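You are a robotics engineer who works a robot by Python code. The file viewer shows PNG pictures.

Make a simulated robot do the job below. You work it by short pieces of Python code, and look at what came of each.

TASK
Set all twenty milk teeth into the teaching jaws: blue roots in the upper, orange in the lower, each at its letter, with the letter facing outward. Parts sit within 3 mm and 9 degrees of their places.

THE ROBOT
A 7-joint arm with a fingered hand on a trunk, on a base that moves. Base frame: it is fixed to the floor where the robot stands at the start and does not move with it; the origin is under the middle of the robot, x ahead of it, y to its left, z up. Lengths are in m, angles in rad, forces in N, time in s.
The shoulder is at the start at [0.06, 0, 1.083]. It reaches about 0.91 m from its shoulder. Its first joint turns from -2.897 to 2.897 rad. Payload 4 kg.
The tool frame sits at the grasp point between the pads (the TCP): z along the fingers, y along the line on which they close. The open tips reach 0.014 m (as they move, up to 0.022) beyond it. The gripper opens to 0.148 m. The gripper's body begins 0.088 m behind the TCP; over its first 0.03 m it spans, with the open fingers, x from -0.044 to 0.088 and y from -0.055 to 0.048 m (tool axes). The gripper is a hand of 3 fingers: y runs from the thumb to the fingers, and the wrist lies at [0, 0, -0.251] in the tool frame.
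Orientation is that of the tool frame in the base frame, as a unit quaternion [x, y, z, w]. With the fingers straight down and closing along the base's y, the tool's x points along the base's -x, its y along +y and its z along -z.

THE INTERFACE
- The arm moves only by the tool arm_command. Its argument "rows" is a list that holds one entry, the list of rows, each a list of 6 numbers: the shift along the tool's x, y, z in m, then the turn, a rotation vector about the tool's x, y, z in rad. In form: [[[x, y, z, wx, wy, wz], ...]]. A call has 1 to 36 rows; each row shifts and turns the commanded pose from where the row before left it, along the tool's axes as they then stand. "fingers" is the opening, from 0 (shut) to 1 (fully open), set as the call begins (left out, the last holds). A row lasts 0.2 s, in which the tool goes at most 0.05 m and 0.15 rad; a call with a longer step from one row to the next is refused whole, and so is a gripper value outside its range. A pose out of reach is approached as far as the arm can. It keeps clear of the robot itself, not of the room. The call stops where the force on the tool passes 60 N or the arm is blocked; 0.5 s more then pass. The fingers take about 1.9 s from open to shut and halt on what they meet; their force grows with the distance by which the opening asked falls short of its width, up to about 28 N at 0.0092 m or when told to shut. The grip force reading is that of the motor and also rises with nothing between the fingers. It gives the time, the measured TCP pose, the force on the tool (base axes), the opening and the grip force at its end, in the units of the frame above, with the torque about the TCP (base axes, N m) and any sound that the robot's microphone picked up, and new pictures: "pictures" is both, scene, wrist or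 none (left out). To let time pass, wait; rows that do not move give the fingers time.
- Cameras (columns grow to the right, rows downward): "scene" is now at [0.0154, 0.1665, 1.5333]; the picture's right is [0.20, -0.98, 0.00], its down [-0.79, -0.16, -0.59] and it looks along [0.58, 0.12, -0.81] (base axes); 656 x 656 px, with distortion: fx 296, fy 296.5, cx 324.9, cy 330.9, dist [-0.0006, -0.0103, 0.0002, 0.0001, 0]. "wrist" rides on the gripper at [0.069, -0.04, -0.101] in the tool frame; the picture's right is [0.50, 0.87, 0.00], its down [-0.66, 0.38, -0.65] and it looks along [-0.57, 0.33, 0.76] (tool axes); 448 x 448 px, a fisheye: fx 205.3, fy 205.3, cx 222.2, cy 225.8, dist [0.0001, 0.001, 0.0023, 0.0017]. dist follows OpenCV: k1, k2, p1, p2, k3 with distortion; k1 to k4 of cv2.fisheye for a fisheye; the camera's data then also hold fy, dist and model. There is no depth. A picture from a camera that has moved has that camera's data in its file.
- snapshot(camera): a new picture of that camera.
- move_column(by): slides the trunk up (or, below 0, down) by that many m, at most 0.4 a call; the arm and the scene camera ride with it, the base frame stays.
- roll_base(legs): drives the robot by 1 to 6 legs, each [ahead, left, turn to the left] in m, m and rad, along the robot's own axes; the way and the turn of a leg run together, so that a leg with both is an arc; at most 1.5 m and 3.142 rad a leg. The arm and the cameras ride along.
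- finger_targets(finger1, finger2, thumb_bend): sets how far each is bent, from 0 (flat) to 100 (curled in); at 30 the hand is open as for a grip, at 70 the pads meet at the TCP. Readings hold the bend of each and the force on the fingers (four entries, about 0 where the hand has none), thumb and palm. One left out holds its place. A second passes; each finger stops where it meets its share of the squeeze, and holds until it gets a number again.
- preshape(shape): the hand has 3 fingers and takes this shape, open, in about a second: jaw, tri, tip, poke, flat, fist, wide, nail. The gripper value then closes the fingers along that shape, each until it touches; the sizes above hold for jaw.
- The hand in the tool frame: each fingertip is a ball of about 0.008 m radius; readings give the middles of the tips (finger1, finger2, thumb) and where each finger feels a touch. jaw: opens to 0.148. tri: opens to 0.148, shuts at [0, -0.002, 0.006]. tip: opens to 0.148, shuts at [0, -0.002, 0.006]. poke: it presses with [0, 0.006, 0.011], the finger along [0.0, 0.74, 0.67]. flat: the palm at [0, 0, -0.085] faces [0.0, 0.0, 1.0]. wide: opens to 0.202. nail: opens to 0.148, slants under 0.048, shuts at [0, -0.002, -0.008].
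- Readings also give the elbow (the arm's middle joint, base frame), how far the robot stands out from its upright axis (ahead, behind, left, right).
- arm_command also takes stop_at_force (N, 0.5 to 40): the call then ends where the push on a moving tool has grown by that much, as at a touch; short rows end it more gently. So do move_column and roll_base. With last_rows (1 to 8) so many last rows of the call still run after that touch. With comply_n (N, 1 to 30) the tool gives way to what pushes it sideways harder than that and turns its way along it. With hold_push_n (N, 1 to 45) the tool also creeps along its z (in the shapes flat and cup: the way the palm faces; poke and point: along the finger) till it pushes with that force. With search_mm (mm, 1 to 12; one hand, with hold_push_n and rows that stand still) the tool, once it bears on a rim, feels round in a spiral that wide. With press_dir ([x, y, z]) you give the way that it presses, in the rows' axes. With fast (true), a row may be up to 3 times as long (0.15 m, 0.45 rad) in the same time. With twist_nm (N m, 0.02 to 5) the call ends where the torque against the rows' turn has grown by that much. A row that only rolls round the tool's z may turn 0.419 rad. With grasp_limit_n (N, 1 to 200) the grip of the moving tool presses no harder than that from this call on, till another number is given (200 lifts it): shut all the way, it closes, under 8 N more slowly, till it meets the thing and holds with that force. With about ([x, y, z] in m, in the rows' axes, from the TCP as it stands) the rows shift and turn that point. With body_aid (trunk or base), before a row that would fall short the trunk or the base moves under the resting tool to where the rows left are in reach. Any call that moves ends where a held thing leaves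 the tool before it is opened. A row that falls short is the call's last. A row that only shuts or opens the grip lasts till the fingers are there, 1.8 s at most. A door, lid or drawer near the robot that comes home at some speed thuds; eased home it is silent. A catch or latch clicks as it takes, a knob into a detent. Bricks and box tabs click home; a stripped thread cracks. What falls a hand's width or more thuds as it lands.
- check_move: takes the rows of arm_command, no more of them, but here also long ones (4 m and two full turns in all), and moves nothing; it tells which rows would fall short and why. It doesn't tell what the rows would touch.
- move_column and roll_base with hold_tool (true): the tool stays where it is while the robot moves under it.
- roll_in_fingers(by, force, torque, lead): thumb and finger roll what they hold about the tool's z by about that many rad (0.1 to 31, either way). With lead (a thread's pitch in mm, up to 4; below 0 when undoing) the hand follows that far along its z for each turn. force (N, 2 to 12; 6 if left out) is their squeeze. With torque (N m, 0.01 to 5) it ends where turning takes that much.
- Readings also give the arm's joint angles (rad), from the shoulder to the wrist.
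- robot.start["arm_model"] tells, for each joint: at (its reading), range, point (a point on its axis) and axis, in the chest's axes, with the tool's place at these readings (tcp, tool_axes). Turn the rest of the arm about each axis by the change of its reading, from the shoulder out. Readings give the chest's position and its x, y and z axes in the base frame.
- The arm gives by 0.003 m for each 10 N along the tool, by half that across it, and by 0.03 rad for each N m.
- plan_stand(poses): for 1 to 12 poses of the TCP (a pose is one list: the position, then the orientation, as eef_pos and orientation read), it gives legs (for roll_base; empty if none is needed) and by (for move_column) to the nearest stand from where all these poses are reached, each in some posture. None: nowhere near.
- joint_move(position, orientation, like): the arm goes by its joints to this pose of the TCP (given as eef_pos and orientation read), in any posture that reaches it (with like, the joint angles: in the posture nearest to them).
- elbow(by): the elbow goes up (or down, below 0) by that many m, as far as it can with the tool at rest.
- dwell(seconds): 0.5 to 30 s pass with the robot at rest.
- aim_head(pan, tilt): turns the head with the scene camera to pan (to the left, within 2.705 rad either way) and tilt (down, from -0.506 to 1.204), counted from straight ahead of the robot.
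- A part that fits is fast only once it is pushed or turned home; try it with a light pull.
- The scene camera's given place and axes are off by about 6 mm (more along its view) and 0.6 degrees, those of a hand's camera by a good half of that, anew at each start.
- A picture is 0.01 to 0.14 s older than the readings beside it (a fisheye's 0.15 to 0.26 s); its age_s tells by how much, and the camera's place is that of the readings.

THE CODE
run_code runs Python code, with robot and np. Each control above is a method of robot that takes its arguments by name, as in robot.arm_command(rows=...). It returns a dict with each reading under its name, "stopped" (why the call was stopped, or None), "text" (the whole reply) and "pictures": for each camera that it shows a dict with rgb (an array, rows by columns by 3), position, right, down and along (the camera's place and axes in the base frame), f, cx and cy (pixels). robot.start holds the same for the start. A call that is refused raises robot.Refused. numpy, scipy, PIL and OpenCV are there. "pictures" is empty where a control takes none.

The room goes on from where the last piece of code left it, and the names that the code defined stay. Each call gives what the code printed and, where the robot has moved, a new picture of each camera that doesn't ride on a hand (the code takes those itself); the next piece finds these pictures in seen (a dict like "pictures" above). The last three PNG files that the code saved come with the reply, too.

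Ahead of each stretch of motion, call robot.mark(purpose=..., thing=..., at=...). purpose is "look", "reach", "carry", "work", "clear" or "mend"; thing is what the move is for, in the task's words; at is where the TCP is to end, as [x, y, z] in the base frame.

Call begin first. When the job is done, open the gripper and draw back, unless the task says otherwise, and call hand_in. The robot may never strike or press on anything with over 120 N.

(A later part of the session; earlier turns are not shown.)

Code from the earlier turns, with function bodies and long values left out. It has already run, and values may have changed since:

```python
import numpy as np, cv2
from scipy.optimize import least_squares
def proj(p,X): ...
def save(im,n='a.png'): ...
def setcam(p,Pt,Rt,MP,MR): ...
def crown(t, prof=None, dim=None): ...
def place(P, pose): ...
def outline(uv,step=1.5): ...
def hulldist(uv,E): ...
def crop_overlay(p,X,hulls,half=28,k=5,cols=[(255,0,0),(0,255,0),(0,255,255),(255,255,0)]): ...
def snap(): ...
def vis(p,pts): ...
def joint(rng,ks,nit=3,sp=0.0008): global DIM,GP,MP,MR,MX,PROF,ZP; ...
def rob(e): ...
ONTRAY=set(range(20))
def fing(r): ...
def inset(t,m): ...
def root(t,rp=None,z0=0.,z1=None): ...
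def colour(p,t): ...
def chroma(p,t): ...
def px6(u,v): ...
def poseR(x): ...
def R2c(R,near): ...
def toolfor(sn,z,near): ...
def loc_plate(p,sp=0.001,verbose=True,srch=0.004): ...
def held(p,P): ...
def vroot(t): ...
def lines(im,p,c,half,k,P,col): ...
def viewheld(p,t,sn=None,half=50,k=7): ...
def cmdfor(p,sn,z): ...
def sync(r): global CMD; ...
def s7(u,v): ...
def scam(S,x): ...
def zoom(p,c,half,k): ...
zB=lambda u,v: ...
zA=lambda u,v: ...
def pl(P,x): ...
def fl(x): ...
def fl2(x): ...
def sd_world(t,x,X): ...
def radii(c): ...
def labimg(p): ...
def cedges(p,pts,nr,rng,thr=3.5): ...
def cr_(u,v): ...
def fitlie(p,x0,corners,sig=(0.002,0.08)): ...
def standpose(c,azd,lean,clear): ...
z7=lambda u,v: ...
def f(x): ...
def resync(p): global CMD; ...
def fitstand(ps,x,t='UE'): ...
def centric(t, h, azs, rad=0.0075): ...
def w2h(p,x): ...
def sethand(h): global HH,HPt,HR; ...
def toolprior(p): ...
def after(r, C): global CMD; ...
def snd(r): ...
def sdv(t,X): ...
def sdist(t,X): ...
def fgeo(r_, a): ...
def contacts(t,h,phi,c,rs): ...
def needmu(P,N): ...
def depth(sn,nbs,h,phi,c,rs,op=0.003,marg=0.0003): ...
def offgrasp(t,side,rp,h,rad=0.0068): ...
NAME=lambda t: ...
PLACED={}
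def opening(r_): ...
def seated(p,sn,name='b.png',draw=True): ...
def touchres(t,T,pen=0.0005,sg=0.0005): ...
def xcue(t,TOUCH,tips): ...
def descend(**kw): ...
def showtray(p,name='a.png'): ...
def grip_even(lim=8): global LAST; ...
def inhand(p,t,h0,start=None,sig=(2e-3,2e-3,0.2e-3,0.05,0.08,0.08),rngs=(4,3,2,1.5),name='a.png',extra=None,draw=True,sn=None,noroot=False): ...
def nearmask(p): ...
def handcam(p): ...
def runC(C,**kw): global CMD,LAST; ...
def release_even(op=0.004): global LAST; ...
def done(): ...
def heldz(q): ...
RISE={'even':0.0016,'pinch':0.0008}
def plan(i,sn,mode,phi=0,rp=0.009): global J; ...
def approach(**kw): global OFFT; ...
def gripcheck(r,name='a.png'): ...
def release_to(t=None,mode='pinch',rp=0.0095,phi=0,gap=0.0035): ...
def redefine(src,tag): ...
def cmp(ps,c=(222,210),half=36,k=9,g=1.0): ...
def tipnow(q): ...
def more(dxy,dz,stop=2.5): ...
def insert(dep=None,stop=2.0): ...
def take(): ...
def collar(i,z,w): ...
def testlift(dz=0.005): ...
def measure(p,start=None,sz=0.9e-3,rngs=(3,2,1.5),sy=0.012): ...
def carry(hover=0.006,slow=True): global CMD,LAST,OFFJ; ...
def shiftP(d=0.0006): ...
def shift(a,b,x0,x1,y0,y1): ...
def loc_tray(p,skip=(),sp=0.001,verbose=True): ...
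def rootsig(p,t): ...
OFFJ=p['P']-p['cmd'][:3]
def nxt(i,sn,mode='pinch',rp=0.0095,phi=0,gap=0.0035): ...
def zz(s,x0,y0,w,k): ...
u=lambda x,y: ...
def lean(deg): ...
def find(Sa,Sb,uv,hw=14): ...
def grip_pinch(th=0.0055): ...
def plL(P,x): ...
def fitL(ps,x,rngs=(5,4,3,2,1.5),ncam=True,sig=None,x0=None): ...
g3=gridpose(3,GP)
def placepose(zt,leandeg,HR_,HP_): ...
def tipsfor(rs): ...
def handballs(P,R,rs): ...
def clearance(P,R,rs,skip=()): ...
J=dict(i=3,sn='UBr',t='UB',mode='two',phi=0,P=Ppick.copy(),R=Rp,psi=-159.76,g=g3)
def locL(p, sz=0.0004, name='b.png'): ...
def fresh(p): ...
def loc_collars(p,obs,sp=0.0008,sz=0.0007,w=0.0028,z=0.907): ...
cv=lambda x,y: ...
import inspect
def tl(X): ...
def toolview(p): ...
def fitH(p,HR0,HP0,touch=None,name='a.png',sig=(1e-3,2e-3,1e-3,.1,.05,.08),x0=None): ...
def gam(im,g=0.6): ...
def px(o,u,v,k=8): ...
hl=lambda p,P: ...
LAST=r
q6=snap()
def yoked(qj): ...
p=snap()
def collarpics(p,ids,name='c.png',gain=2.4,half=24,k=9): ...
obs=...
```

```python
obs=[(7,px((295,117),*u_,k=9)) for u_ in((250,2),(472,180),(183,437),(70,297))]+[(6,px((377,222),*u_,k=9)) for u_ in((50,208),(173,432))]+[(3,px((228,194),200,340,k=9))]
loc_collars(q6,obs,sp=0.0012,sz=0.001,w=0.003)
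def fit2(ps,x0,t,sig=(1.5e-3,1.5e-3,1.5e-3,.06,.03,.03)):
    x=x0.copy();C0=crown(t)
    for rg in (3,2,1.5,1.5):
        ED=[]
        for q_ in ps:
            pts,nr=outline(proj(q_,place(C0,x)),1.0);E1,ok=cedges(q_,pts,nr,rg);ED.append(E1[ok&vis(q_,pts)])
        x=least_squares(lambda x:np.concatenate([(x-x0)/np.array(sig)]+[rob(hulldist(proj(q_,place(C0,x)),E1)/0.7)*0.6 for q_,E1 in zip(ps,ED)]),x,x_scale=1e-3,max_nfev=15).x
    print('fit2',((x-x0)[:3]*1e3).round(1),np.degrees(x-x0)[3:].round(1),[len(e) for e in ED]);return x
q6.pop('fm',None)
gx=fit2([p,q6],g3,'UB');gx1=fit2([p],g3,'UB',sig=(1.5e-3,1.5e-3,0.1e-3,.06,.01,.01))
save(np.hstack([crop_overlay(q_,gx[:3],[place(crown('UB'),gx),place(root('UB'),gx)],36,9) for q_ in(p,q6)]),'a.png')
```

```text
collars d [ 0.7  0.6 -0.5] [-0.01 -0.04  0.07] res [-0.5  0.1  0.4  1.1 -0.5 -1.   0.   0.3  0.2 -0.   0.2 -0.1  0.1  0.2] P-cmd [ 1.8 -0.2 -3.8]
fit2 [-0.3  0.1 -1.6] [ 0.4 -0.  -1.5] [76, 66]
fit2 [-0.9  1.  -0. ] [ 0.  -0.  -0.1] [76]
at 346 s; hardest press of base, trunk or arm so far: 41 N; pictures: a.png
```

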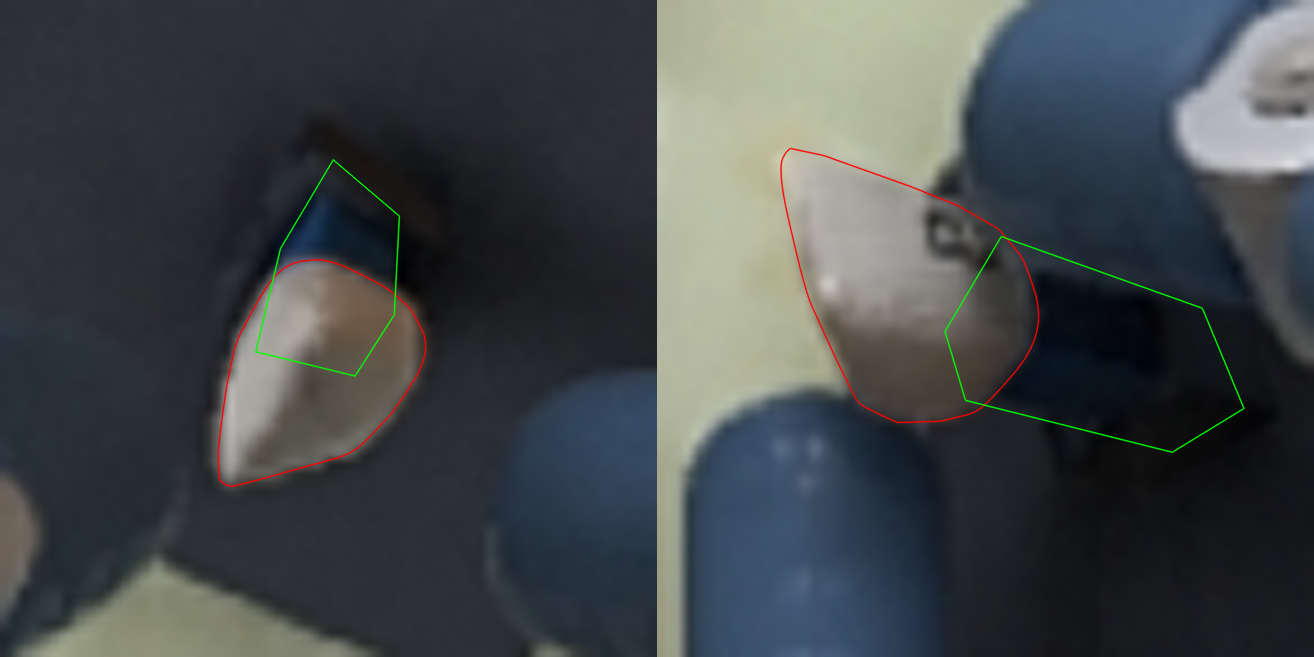

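```python
src=inspect.getsource(loc_tray).replace("Pt[2]+=0.0003","Pt[2]+=ZB");redefine(src,'lt3');ZB=0.0018
gc=place(np.array([[0,0,0.005]]),gx)[0]-place(np.array([[0,0,0.005]]),g3)[0];print(gc*1e3)
setcam(p,p['P']-gc,p['R'],MP,MR);OFFT=p['P']-p['cmd'][:3];print(OFFT*1e3)
plan(3,'UBr','pinch',rp=0.009);J['hover']=p;lean(1.0);shiftP(0.0003);print(J['P'],R2c(J['R'],-85))
RISE['pinch']=0.0004
robot.mark(purpose='mend',thing=NAME('UB'),at=J['P'].tolist())
p2=descend();print(yoked(LAST['joint angles']),'leant' in LAST['text']);showtray(p2,'b.png')
```

```text
[-0.4289  0.117  -1.6191]
[ 2.11   -1.0077  0.0302]
UBr from 3 pinch c [-8.5  0. ] rs [22.7  9.   9. ] psi -85.8 neighbours ['UAr'] depth 5.0
[ 0.6799 -0.0842  0.9298] [np.float64(-85.82357856206937), np.float64(-0.997344532017413), np.float64(-0.07282777255255785)]
t 347.3 cmd [  0.6778  -0.0832   0.9298 -85.5418] err mm [ 1.5 -1.1 -1.8] deg [-0.2 -0.4  0. ] F [-0.3, -0.4, -0.3] w 0.02 gf 0.0 j7 -0.37 stop None
  r [14.2 13.9 26.9] z [5.2 6.4 6.1] ff [0.0, 0.0, 0.0, 0.0, 0.1, 0.0] touch None
loc_tray n 1 rms px 0.33 d [0.6 0.  0.3] [-0.    0.02  0.05] edge 0.24 P-cmd [ 2.4 -0.7 -0.4] -0.03
tooth in hand frame [ -0.   -8.3 -10.1] (picture only [ 0.1 -8.5 -9.9] ) planned [  0.   -8.5 -10.3]
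(81, 74, array([0.379, 0.01 , 1.267]), array([ 0.679, -0.079,  1.178])) False
at 347 s; hardest press of base, trunk or arm so far: 41 N; pictures: scene, b.png
```

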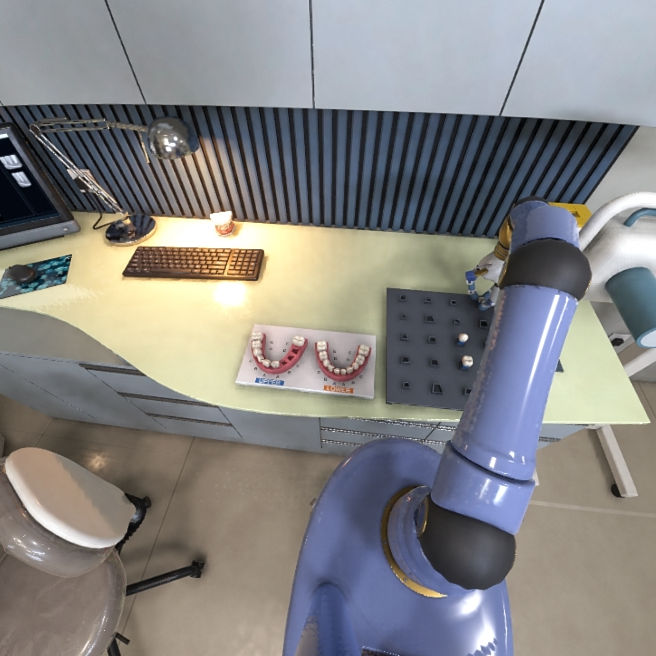

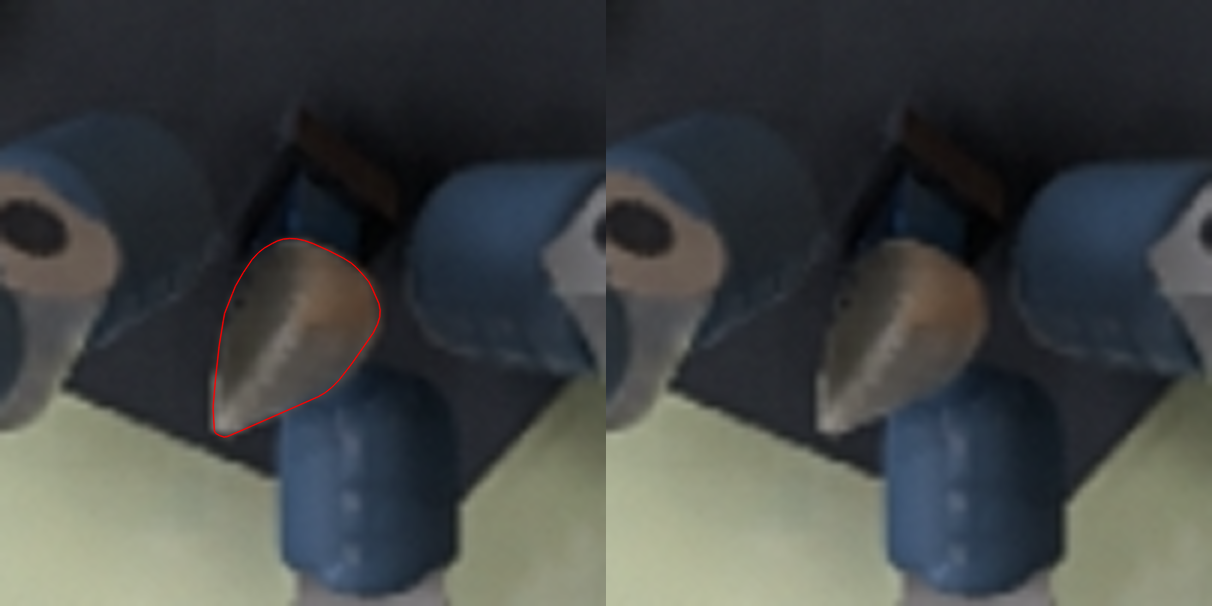

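```python
r=grip_pinch();h=gripcheck(r,'b.png');print(r.get('touch'),r['finger forces'])
dh=h-J['hp'];print((dh[:3]*1e3).round(1),np.degrees(dh[3:]).round(1))
```

```text
t 348.6 r [ 8.2  8.1 17.7] z [6.  5.8 5.6] ff [4.7, 4.1, 0.0, 0.0, 6.9, 0.1] gf 8.0 F [-0.2, 0.6, 0.1] None
  normal slopes deg [-12. -10.   3.]
inhand d [-0.2  0.9  0.3] yaw,tilts [-0.7 -1.3 -0.6] tip d [0.  0.5 0.3] n 40 0 rms 0.43 None cue [0.2 1. ]
[[0.0034, 0.0009, 0.0048], [-0.004, -0.0001, 0.0048], [-0.0004, -0.0127, 0.0059]] [4.7, 4.1, 0.0, 0.0, 6.9, 0.1]
[-0.2  0.9  0.3] [-0.7 -1.3 -0.6]
at 349 s; hardest press of base, trunk or arm so far: 41 N; pictures: scene, b.png
```

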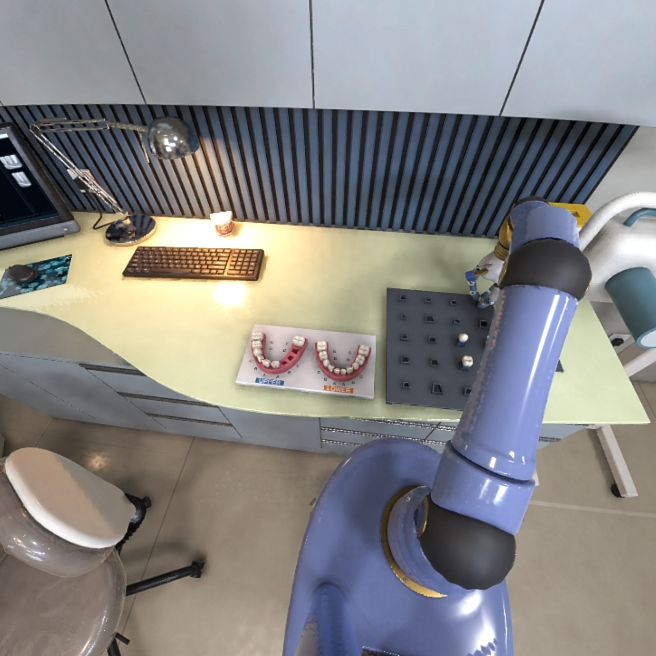

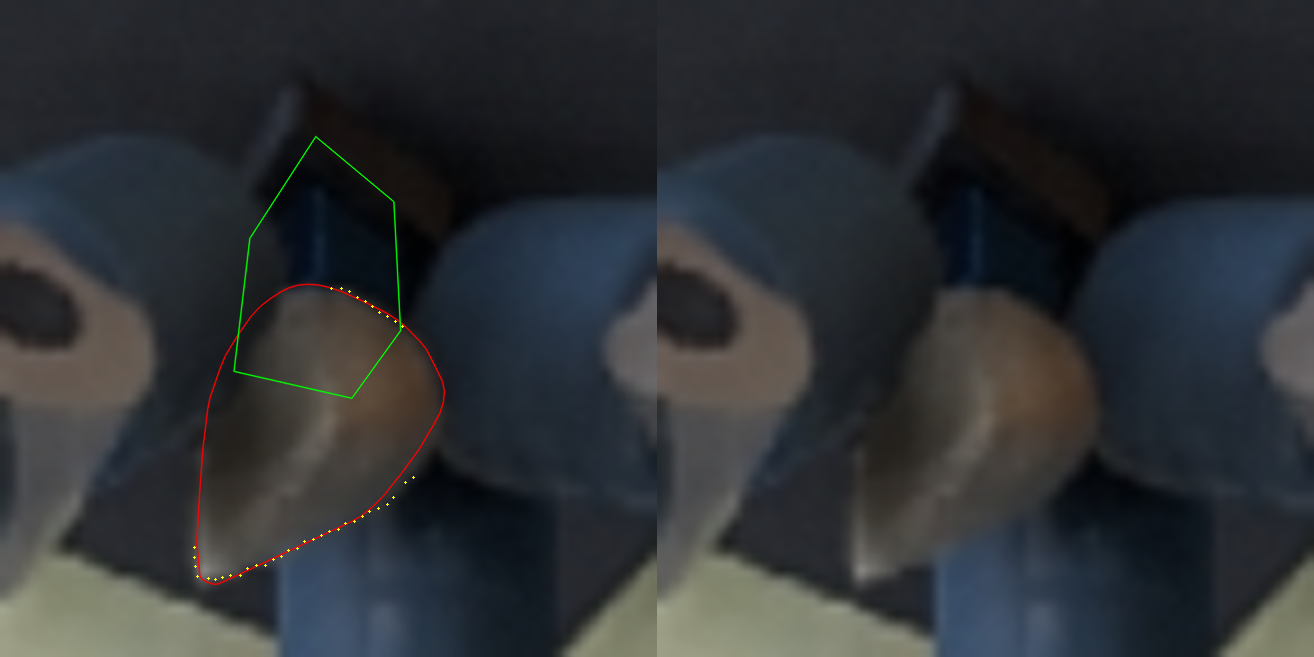

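```python
r=testlift(0.006);print('leant' in r['text'])
```

```text
t 349.7 cmd [  0.6778  -0.0832   0.9358 -85.5418] err mm [ 2.8 -1.5 -1.1] deg [-0.2 -0.4  0. ] F [0.2, -0.6, 0.4] w 0.0094 gf 7.9 j7 -0.37 stop None
  r [ 8.2  8.6 17.7] z [6.  5.4 5.6] ff [4.7, 4.5, 0.0, 0.1, 7.0, 0.0] touch [[0.0041, 0.0016, 0.005], [-0.0038, -0.0004, 0.0047], [0.0007, -0.0128, 0.0071]]
inhand d [-0.   0.9  0.5] yaw,tilts [-0.4 -1.9 -0.3] tip d [0.1 0.3 0.5] n 34 0 rms 0.49 None cue [0.2 2. ]
mean touch z [4.9 4.8 6.5]
False
at 350 s; hardest press of base, trunk or arm so far: 41 N; pictures: scene, a.png, b.png
```

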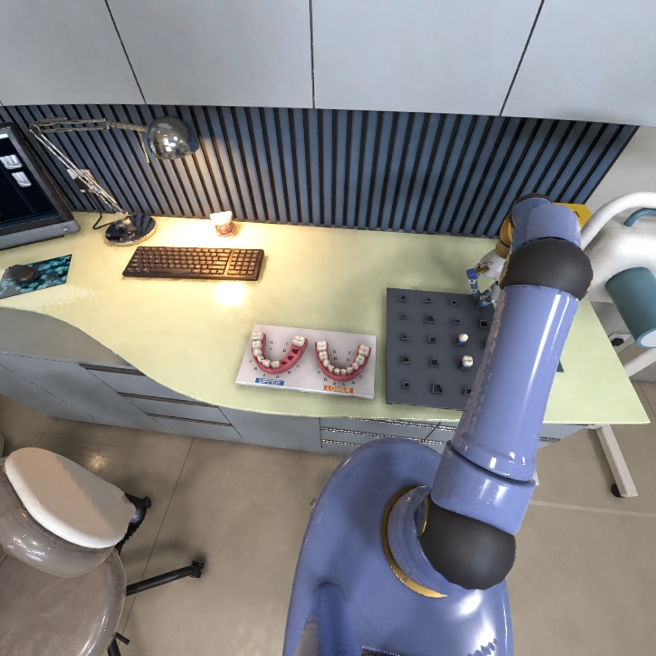

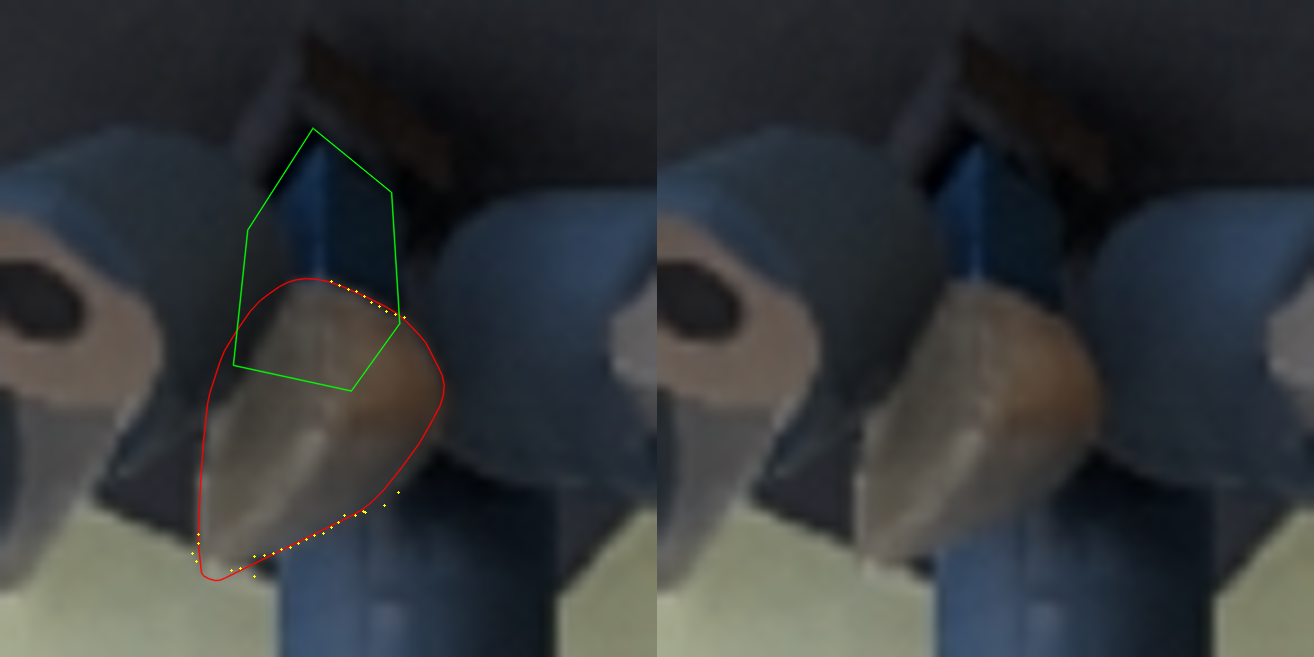

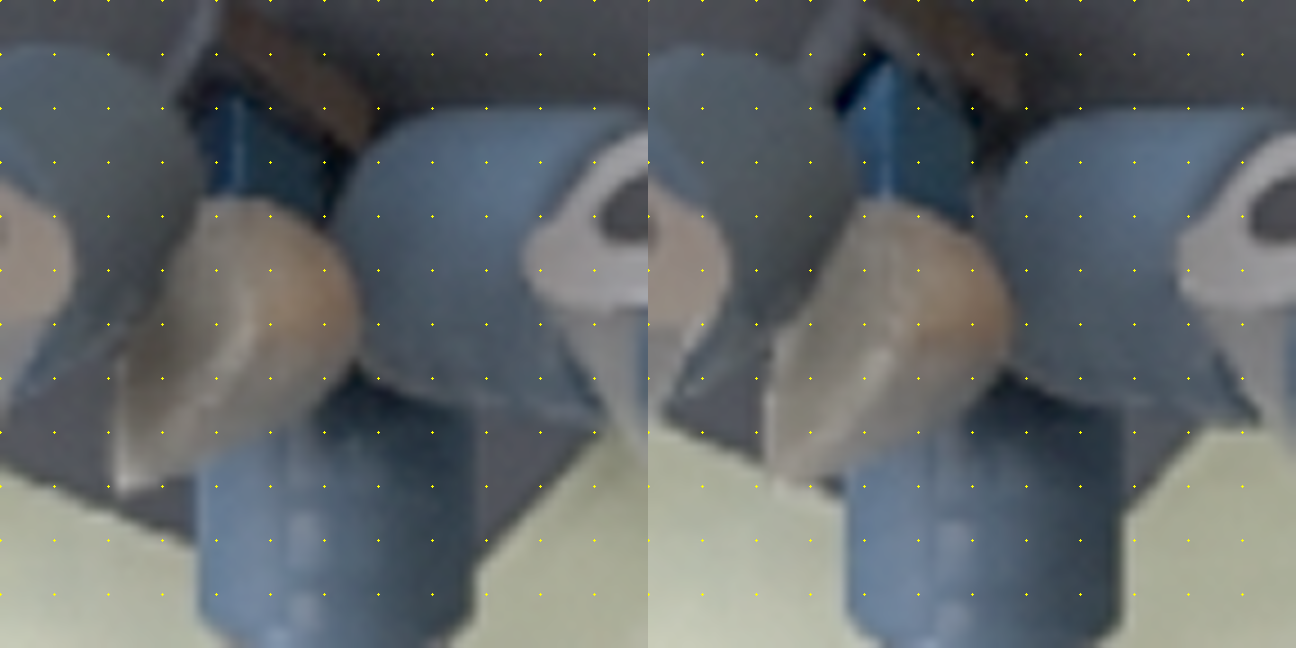

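```python
print(OFFJ*1e3,OFFT*1e3)
OFFJ=np.array([0.001,-0.0005,-0.002]);OFFT=np.array([0.002,-0.001,-0.002])
p=carry(0.007);print('leant' in LAST['text'],OFFJ*1e3)
```

```text
[ 4.2375  0.2364 -4.1115] [ 2.11   -1.0077  0.0302]
t 354.6 cmd [  0.389    0.4043   0.9479 -42.0817] err mm [ 2.3  0.8 -4. ] deg [-0.  -0.2 -0.3] F [-0.3, -0.4, 0.9] w 0.0087 gf 8.0 j7 0.145 stop None
  r [ 8.2  8.6 17.7] z [6.  5.4 5.6] ff [4.5, 4.5, 0.0, 0.1, 6.7, 0.0] touch [[0.0039, 0.0016, 0.005], [-0.0033, -0.0003, 0.005], [0.0001, -0.0121, 0.0059]]
loc_plate n 14 rms px 0.09 d [-0.6 -0.9  0.2] [-0.08  0.   -0.06] P-cmd [ 2.   0.2 -5.4] [-0.1  -0.34 -0.29]
inhand d [0.6 1.7 0.3] yaw,tilts [-1.4  0.6 -1.7] tip d [1.2 1.9 0.3] n 40 36 rms 0.56 0.39 cue [0.6 2.6]
tip [3.1 1.1 4.1] crown [ 2.   0.9 24.6]
False [ 1.9811  0.2096 -5.3786]
at 355 s; hardest press of base, trunk or arm so far: 41 N; pictures: scene, a.png
```

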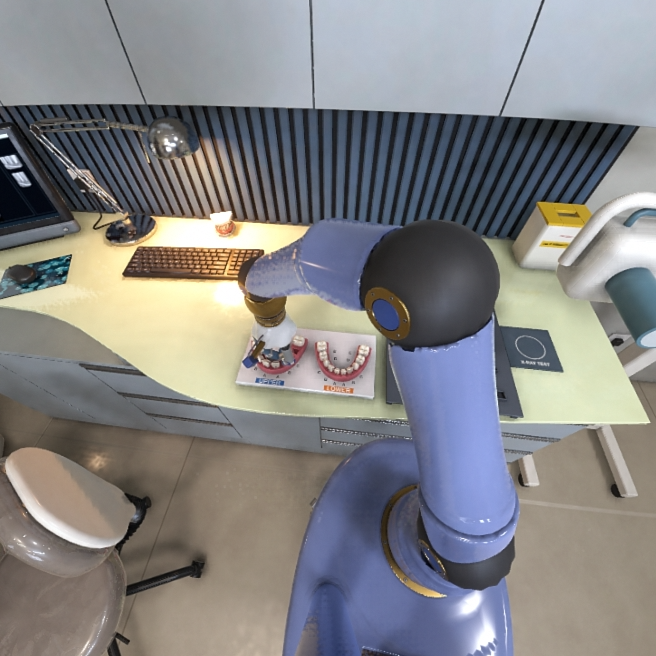

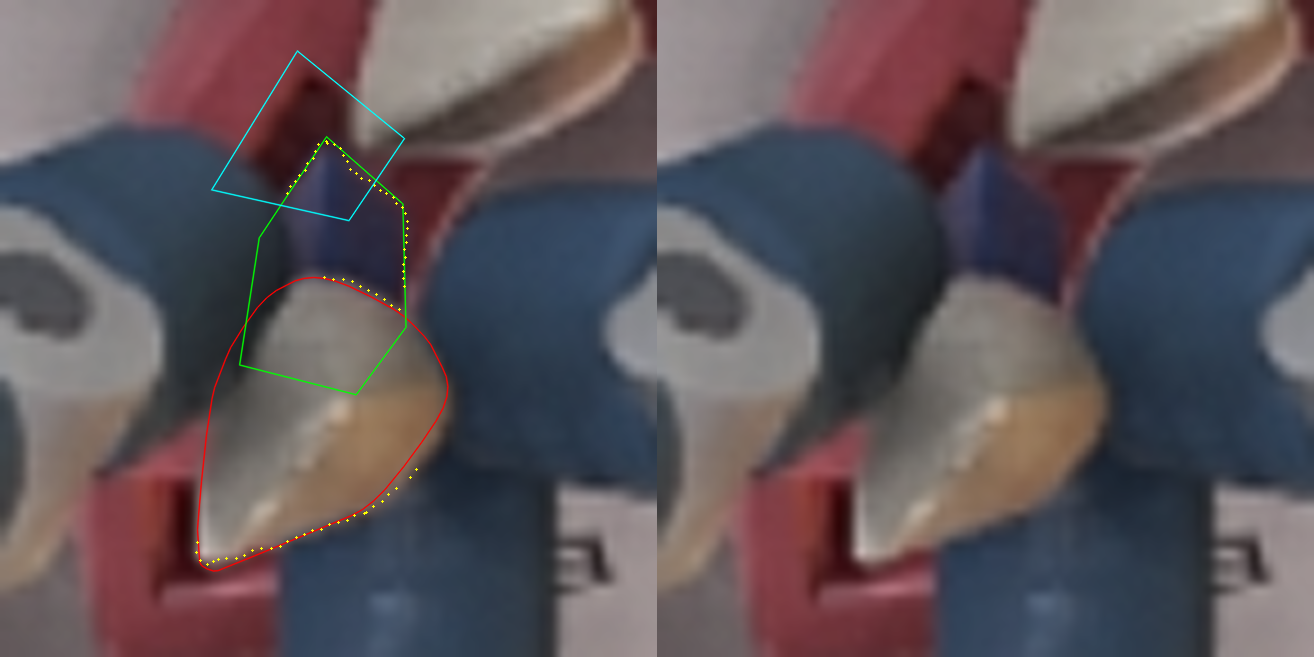

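```python
r=insert(dep=0.0062,stop=3.0)
```

```text
t 356.7 cmd [  0.3877   0.4036   0.9373 -40.7889] err mm [ 1.7  0.4 -4.7] deg [ 0.1 -0.2 -0.2] F [1.6, -0.4, -0.8] w 0.0087 gf 8.6 j7 0.087 stop None
  r [ 8.2  8.6 17.7] z [6.  5.4 5.6] ff [5.0, 4.9, 0.0, 0.0, 6.6, 0.0] touch [[0.0037, 0.0018, 0.0066], [-0.004, 0.0006, 0.0039], [0.0003, -0.0114, 0.0052]]
loc_plate n 13 rms px 0.09 d [ 0.8 -0.7  0.7] [-0.09 -0.01 -0.14] P-cmd [ 2.8  0.7 -4.9] [ 0.01 -0.31 -0.25]
tip now [ 1.1  0.5 -5.7]
held vs estimate mm [0.1 0.4 1. ] [-0.2 -0.6 -0.5]
at 357 s; hardest press of base, trunk or arm so far: 41 N; pictures: scene, a.png
```

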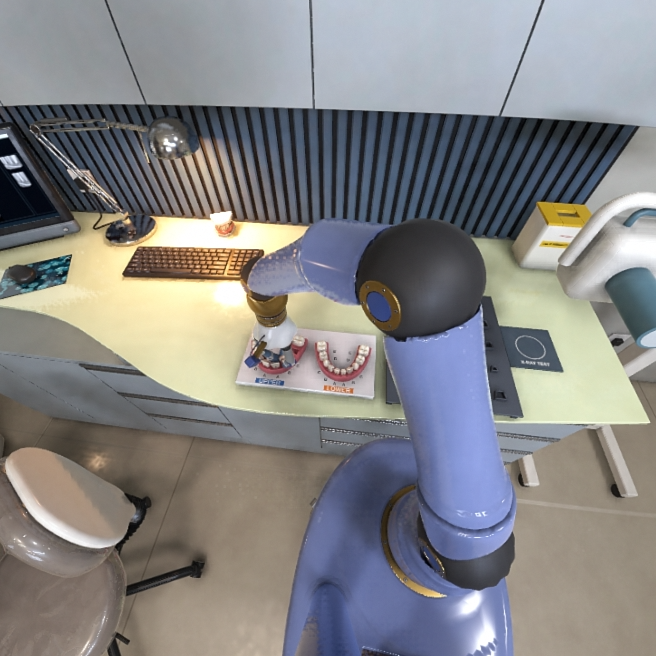

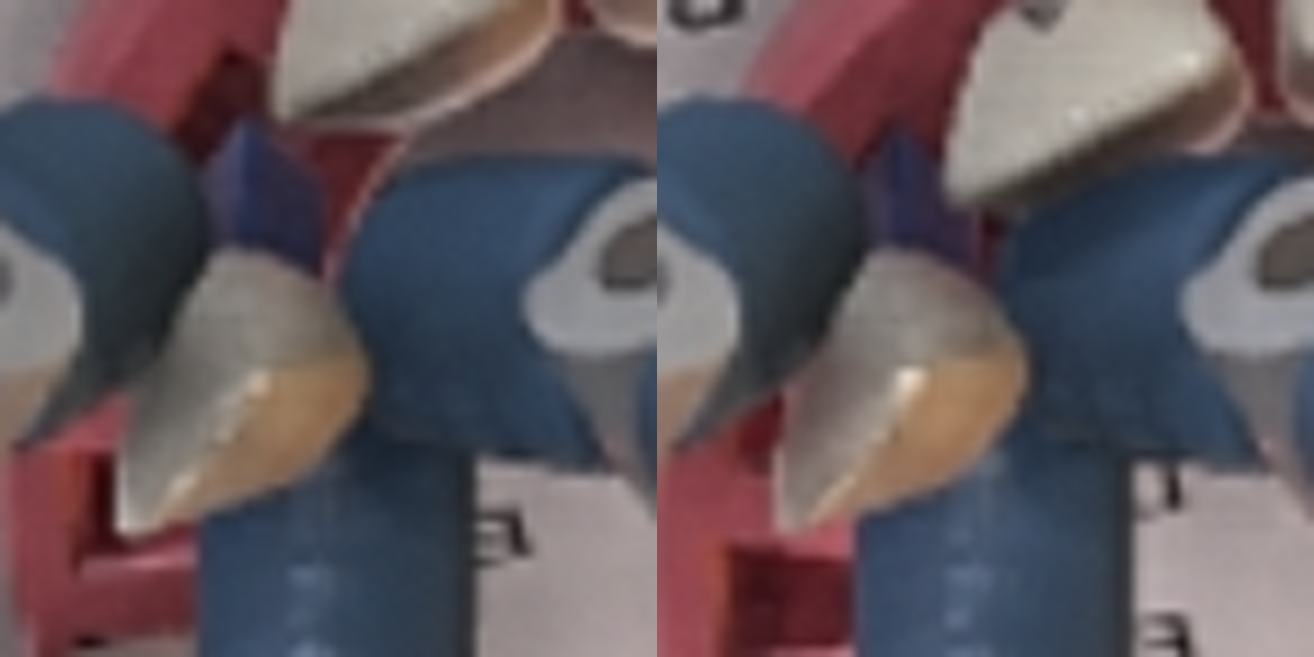

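```python
d=release_to('UC',rp=0.0095,gap=0.0028);print(LAST['contact_force'],LAST.get('touch'))
```

```text
next [30.3 12.3 12.3] min [25.7 12.  12. ]
t 358.0 r [11.9 14.8 32.3] z [5.9 5.1 5.8] ff [1.7, 0.0, 0.0, 0.0, 0.0, 0.1] gf 0.7 F [0.8, 0.7, 0.5] None
seat UBr d mm [0.1 0.5 0.2] deg [-0.7 -0.1 -0.5] n 63
[0.8, 0.7, 0.5] [[0.0116, 0.0011, 0.0136], None, None]
at 358 s; hardest press of base, trunk or arm so far: 41 N; pictures: scene, b.png
```

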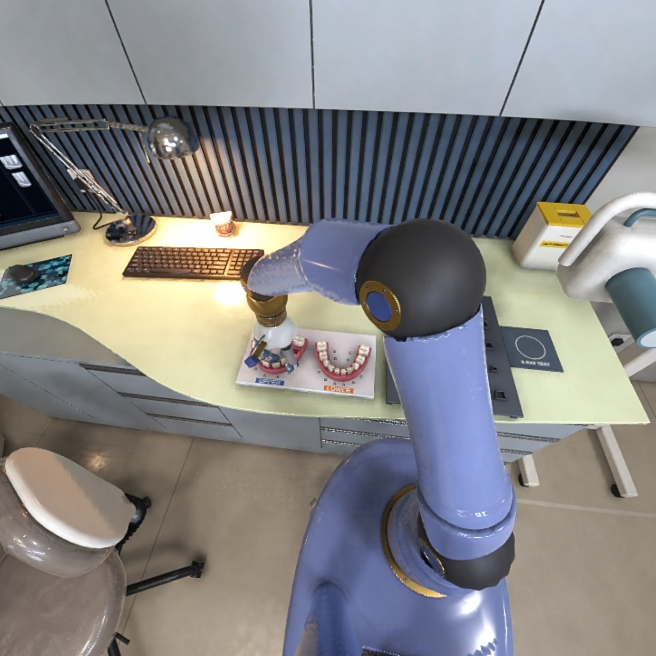

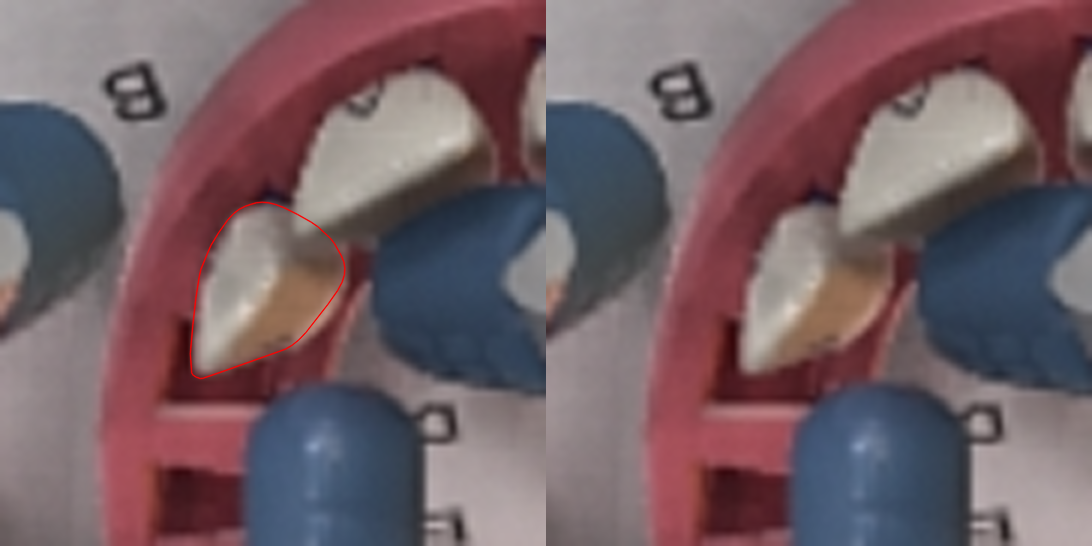

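```python
print(sorted(PLACED),ONTRAY)
ZB=0.001;OFFT=np.array([0.002,-0.0005,-0.0025])
plan(10,'UCr','pinch',rp=0.0095);p=approach();showtray(p,'b.png');print(yoked(LAST['joint angles']),'leant' in LAST['text'],LAST['fingertips'])
```

```text
['LAl', 'LAr', 'LBl', 'LBr', 'LCl', 'LCr', 'LDl', 'LDr', 'LEl', 'LEr', 'UAl', 'UAr', 'UBl', 'UBr', 'UCl', 'UDl', 'UEl', 'UEr'] {10, 14}
UCr from 10 pinch c [-10.5   0. ] rs [27.5  9.5  9.5] psi -85.8 neighbours ['UBr'] depth 15.5
t 361.4 cmd [  0.5397  -0.0237   0.9645 -85.8236] err mm [ 2.1 -0.8 -3.5] deg [-0.1 -0.7 -0. ] F [0.6, -0.3, -0.6] w 0.0258 gf 0.1 j7 -0.339 stop None
loc_tray n 2 rms px 0.33 d [-0.3 -0.4  0. ] [-0.01  0.03  0.06] edge 0.23 P-cmd [ 1.4 -0.7 -3.2] -0.05
(117, 117, array([0.268, 0.047, 1.376]), array([ 0.539, -0.023,  1.211])) False [[0.0117, 0.0069, 0.0056], [-0.0129, 0.0069, 0.0052], [0.0, -0.0323, 0.0058]]
at 361 s; hardest press of base, trunk or arm so far: 41 N; pictures: scene, b.png
```

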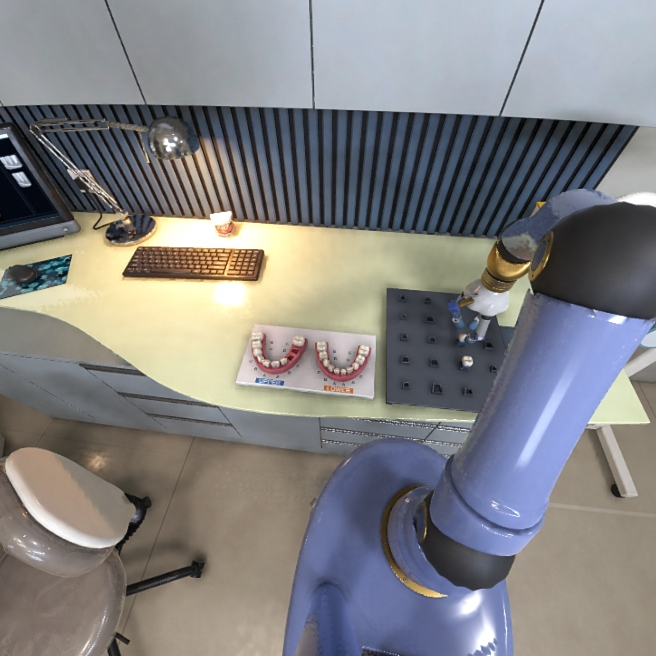

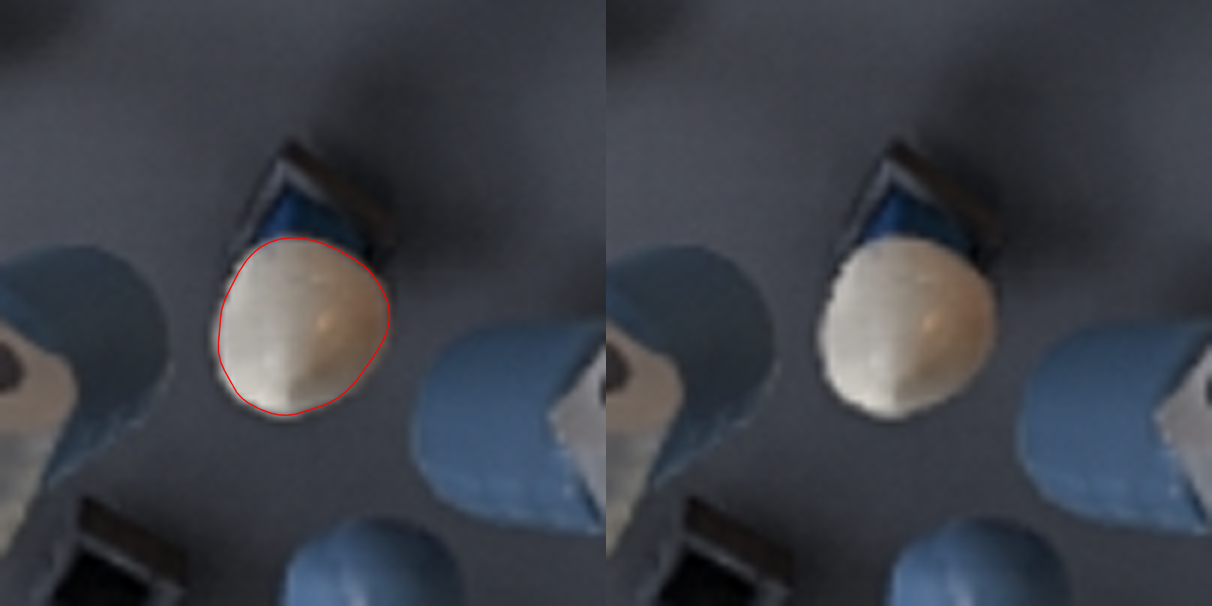

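```python
shiftP(0.0004);ok=take();print(LAST.get('touch'))
```

```text
t 362.7 cmd [  0.5399  -0.0235   0.9349 -85.7705] err mm [ 1.8 -0.1 -2.3] deg [-0.1 -0.6 -0.2] F [1.1, 0.0, -0.5] w 0.0258 gf 0.0 j7 -0.34 stop None
  r [13.6 14.6 32.3] z [5.6 5.2 5.8] ff [0.1, 0.0, 0.1, 0.0, 0.0, 0.0] touch None
loc_tray n 2 rms px 0.35 d [ 0.4 -0.7 -0.1] [-0.01  0.   -0.01] edge 0.17 P-cmd [ 2.   0.3 -2.5] -0.2
tooth in hand frame [  0.5 -10.5 -12.4] (picture only [  1.  -10.8 -12.8] ) planned [  0.  -10.5 -12.1]
t 364.0 r [ 7.9  9.  24.3] z [6.  5.8 6.9] ff [4.3, 4.2, 0.1, 0.0, 7.4, 0.0] gf 7.9 F [-0.4, -0.4, 0.8] None
  normal slopes deg [ 0.  1. -3.]
inhand d [-0.5  0.6 -0.1] yaw,tilts [ 0.5 -1.5 -0.9] tip d [-0.2  0.1 -0.1] n 60 0 rms 0.35 None cue [-0.2 -2.2]
grip ok True
[[0.0036, -0.0007, 0.006], [-0.005, 0.0004, 0.0059], [0.0006, -0.0183, 0.0066]]
at 364 s; hardest press of base, trunk or arm so far: 41 N; pictures: scene, b.png
```

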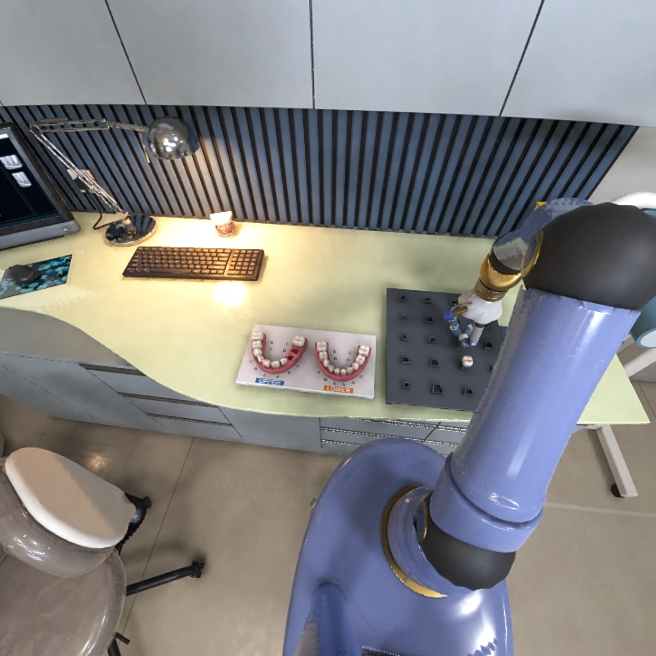

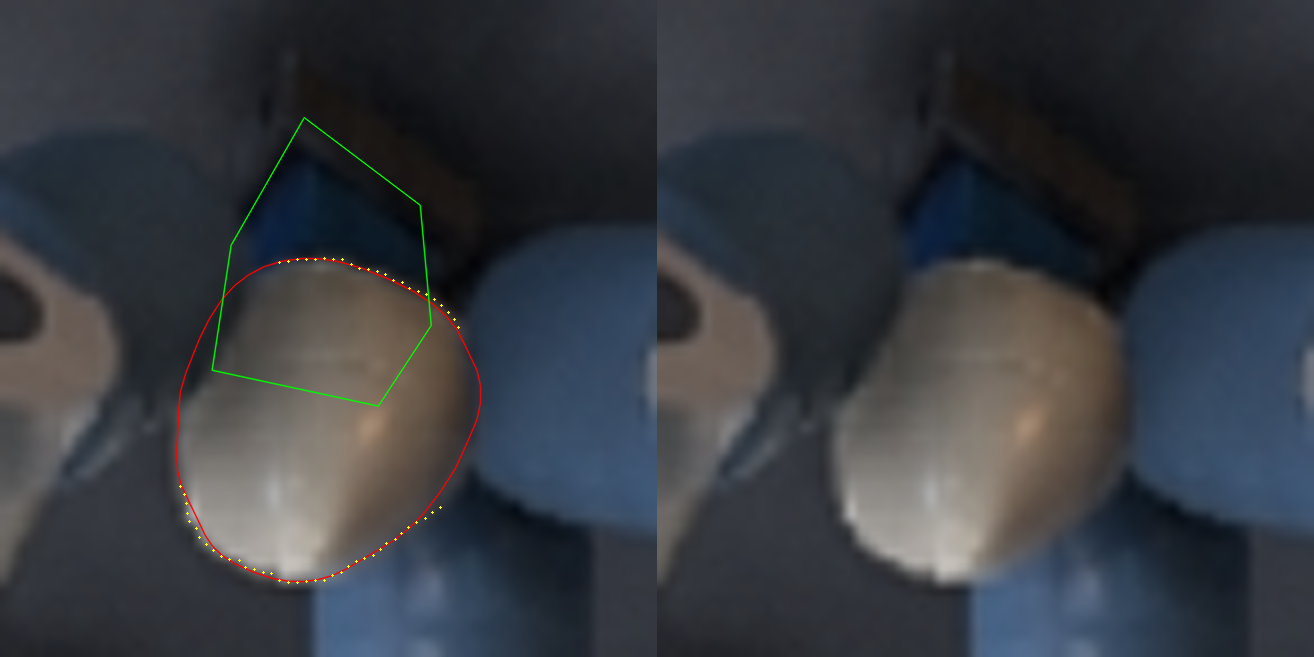

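```python
OT=OFFT.copy();OFFT[2]=-0.0045;OFFJ=np.array([0.0024,0.0004,-0.005])
p=carry(0.006);OFFT=OT;print('leant' in LAST['text'],OFFJ*1e3)
```

```text
t 368.4 cmd [  0.4045   0.3956   0.9523 -25.9247] err mm [ 2.1 -0.8 -4.2] deg [-0.3 -0.4  0. ] F [0.2, 0.6, -1.2] w 0.0147 gf 7.9 j7 -0.209 stop None
  r [ 7.9  9.  24.3] z [6.  5.8 6.9] ff [4.3, 4.4, 0.1, 0.0, 7.2, 0.0] touch [[0.0048, -0.0002, 0.0075], [-0.0049, 0.0006, 0.0075], [-0.0006, -0.0178, 0.0072]]
loc_plate n 16 rms px 0.1 d [-0.4  0.9  0.9] [-0.09  0.01  0.  ] P-cmd [ 1.7  1.2 -4.4] [-0.27 -0.31  0.  ]
inhand d [-0.5  1.1 -0.4] yaw,tilts [ 0.6 -1.9 -0.6] tip d [-0.3  0.4 -0.4] n 51 46 rms 0.42 0.23 cue [-0.1 -1.6]
tip [-0.5  1.   6.4] crown [-0.4  1.2 26.9]
False [ 1.6934  1.2457 -4.3681]
at 368 s; hardest press of base, trunk or arm so far: 41 N; pictures: scene, a.png
```

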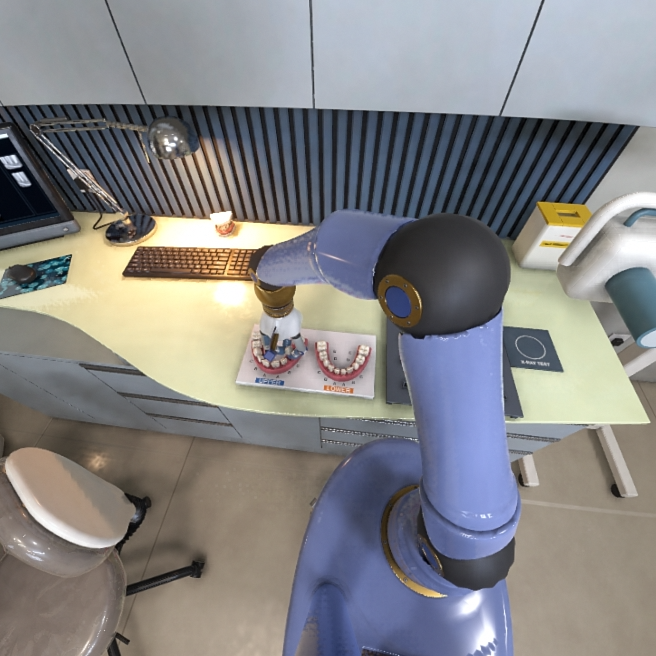

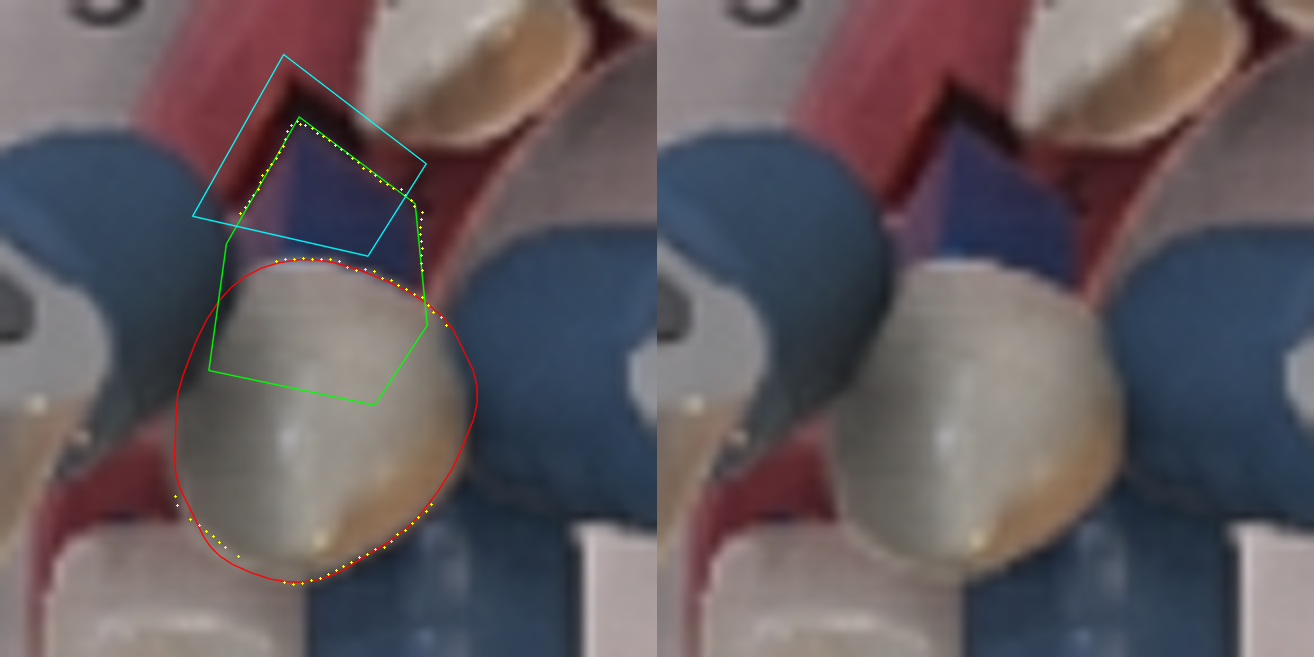

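```python
r=insert(dep=0.0125,stop=3.0)
```

```text
t 370.4 cmd [  0.4052   0.3944   0.9449 -26.0744] err mm [ 2.7  0.5 -3.3] deg [-0.2 -0.6 -0.4] F [0.0, 0.2, 1.6] w 0.0147 gf 8.5 j7 -0.202 stop stopped in row 7: the force on the tool changed by as much as was asked; the commanded pose now lies on the row's line, as far along as the tool got
  r [ 7.9  9.  24.3] z [6.  5.8 6.9] ff [4.6, 4.7, 0.0, 0.0, 7.5, 0.1] touch [[0.0042, 0.0002, 0.0069], [-0.005, -0.0003, 0.0069], [0.0006, -0.0176, 0.0073]]
loc_plate n 16 rms px 0.08 d [-1.1 -0.1  0.5] [-0.05  0.02  0.  ] P-cmd [ 1.9  0.9 -4.4] [-0.26 -0.53 -0.39]
tip now [ 0.6 -0.3 -1.1]
held vs estimate mm [ 0.  -0.3  0.6] [-0.5  1.  -0.1]
at 370 s; hardest press of base, trunk or arm so far: 41 N; pictures: scene, a.png
```

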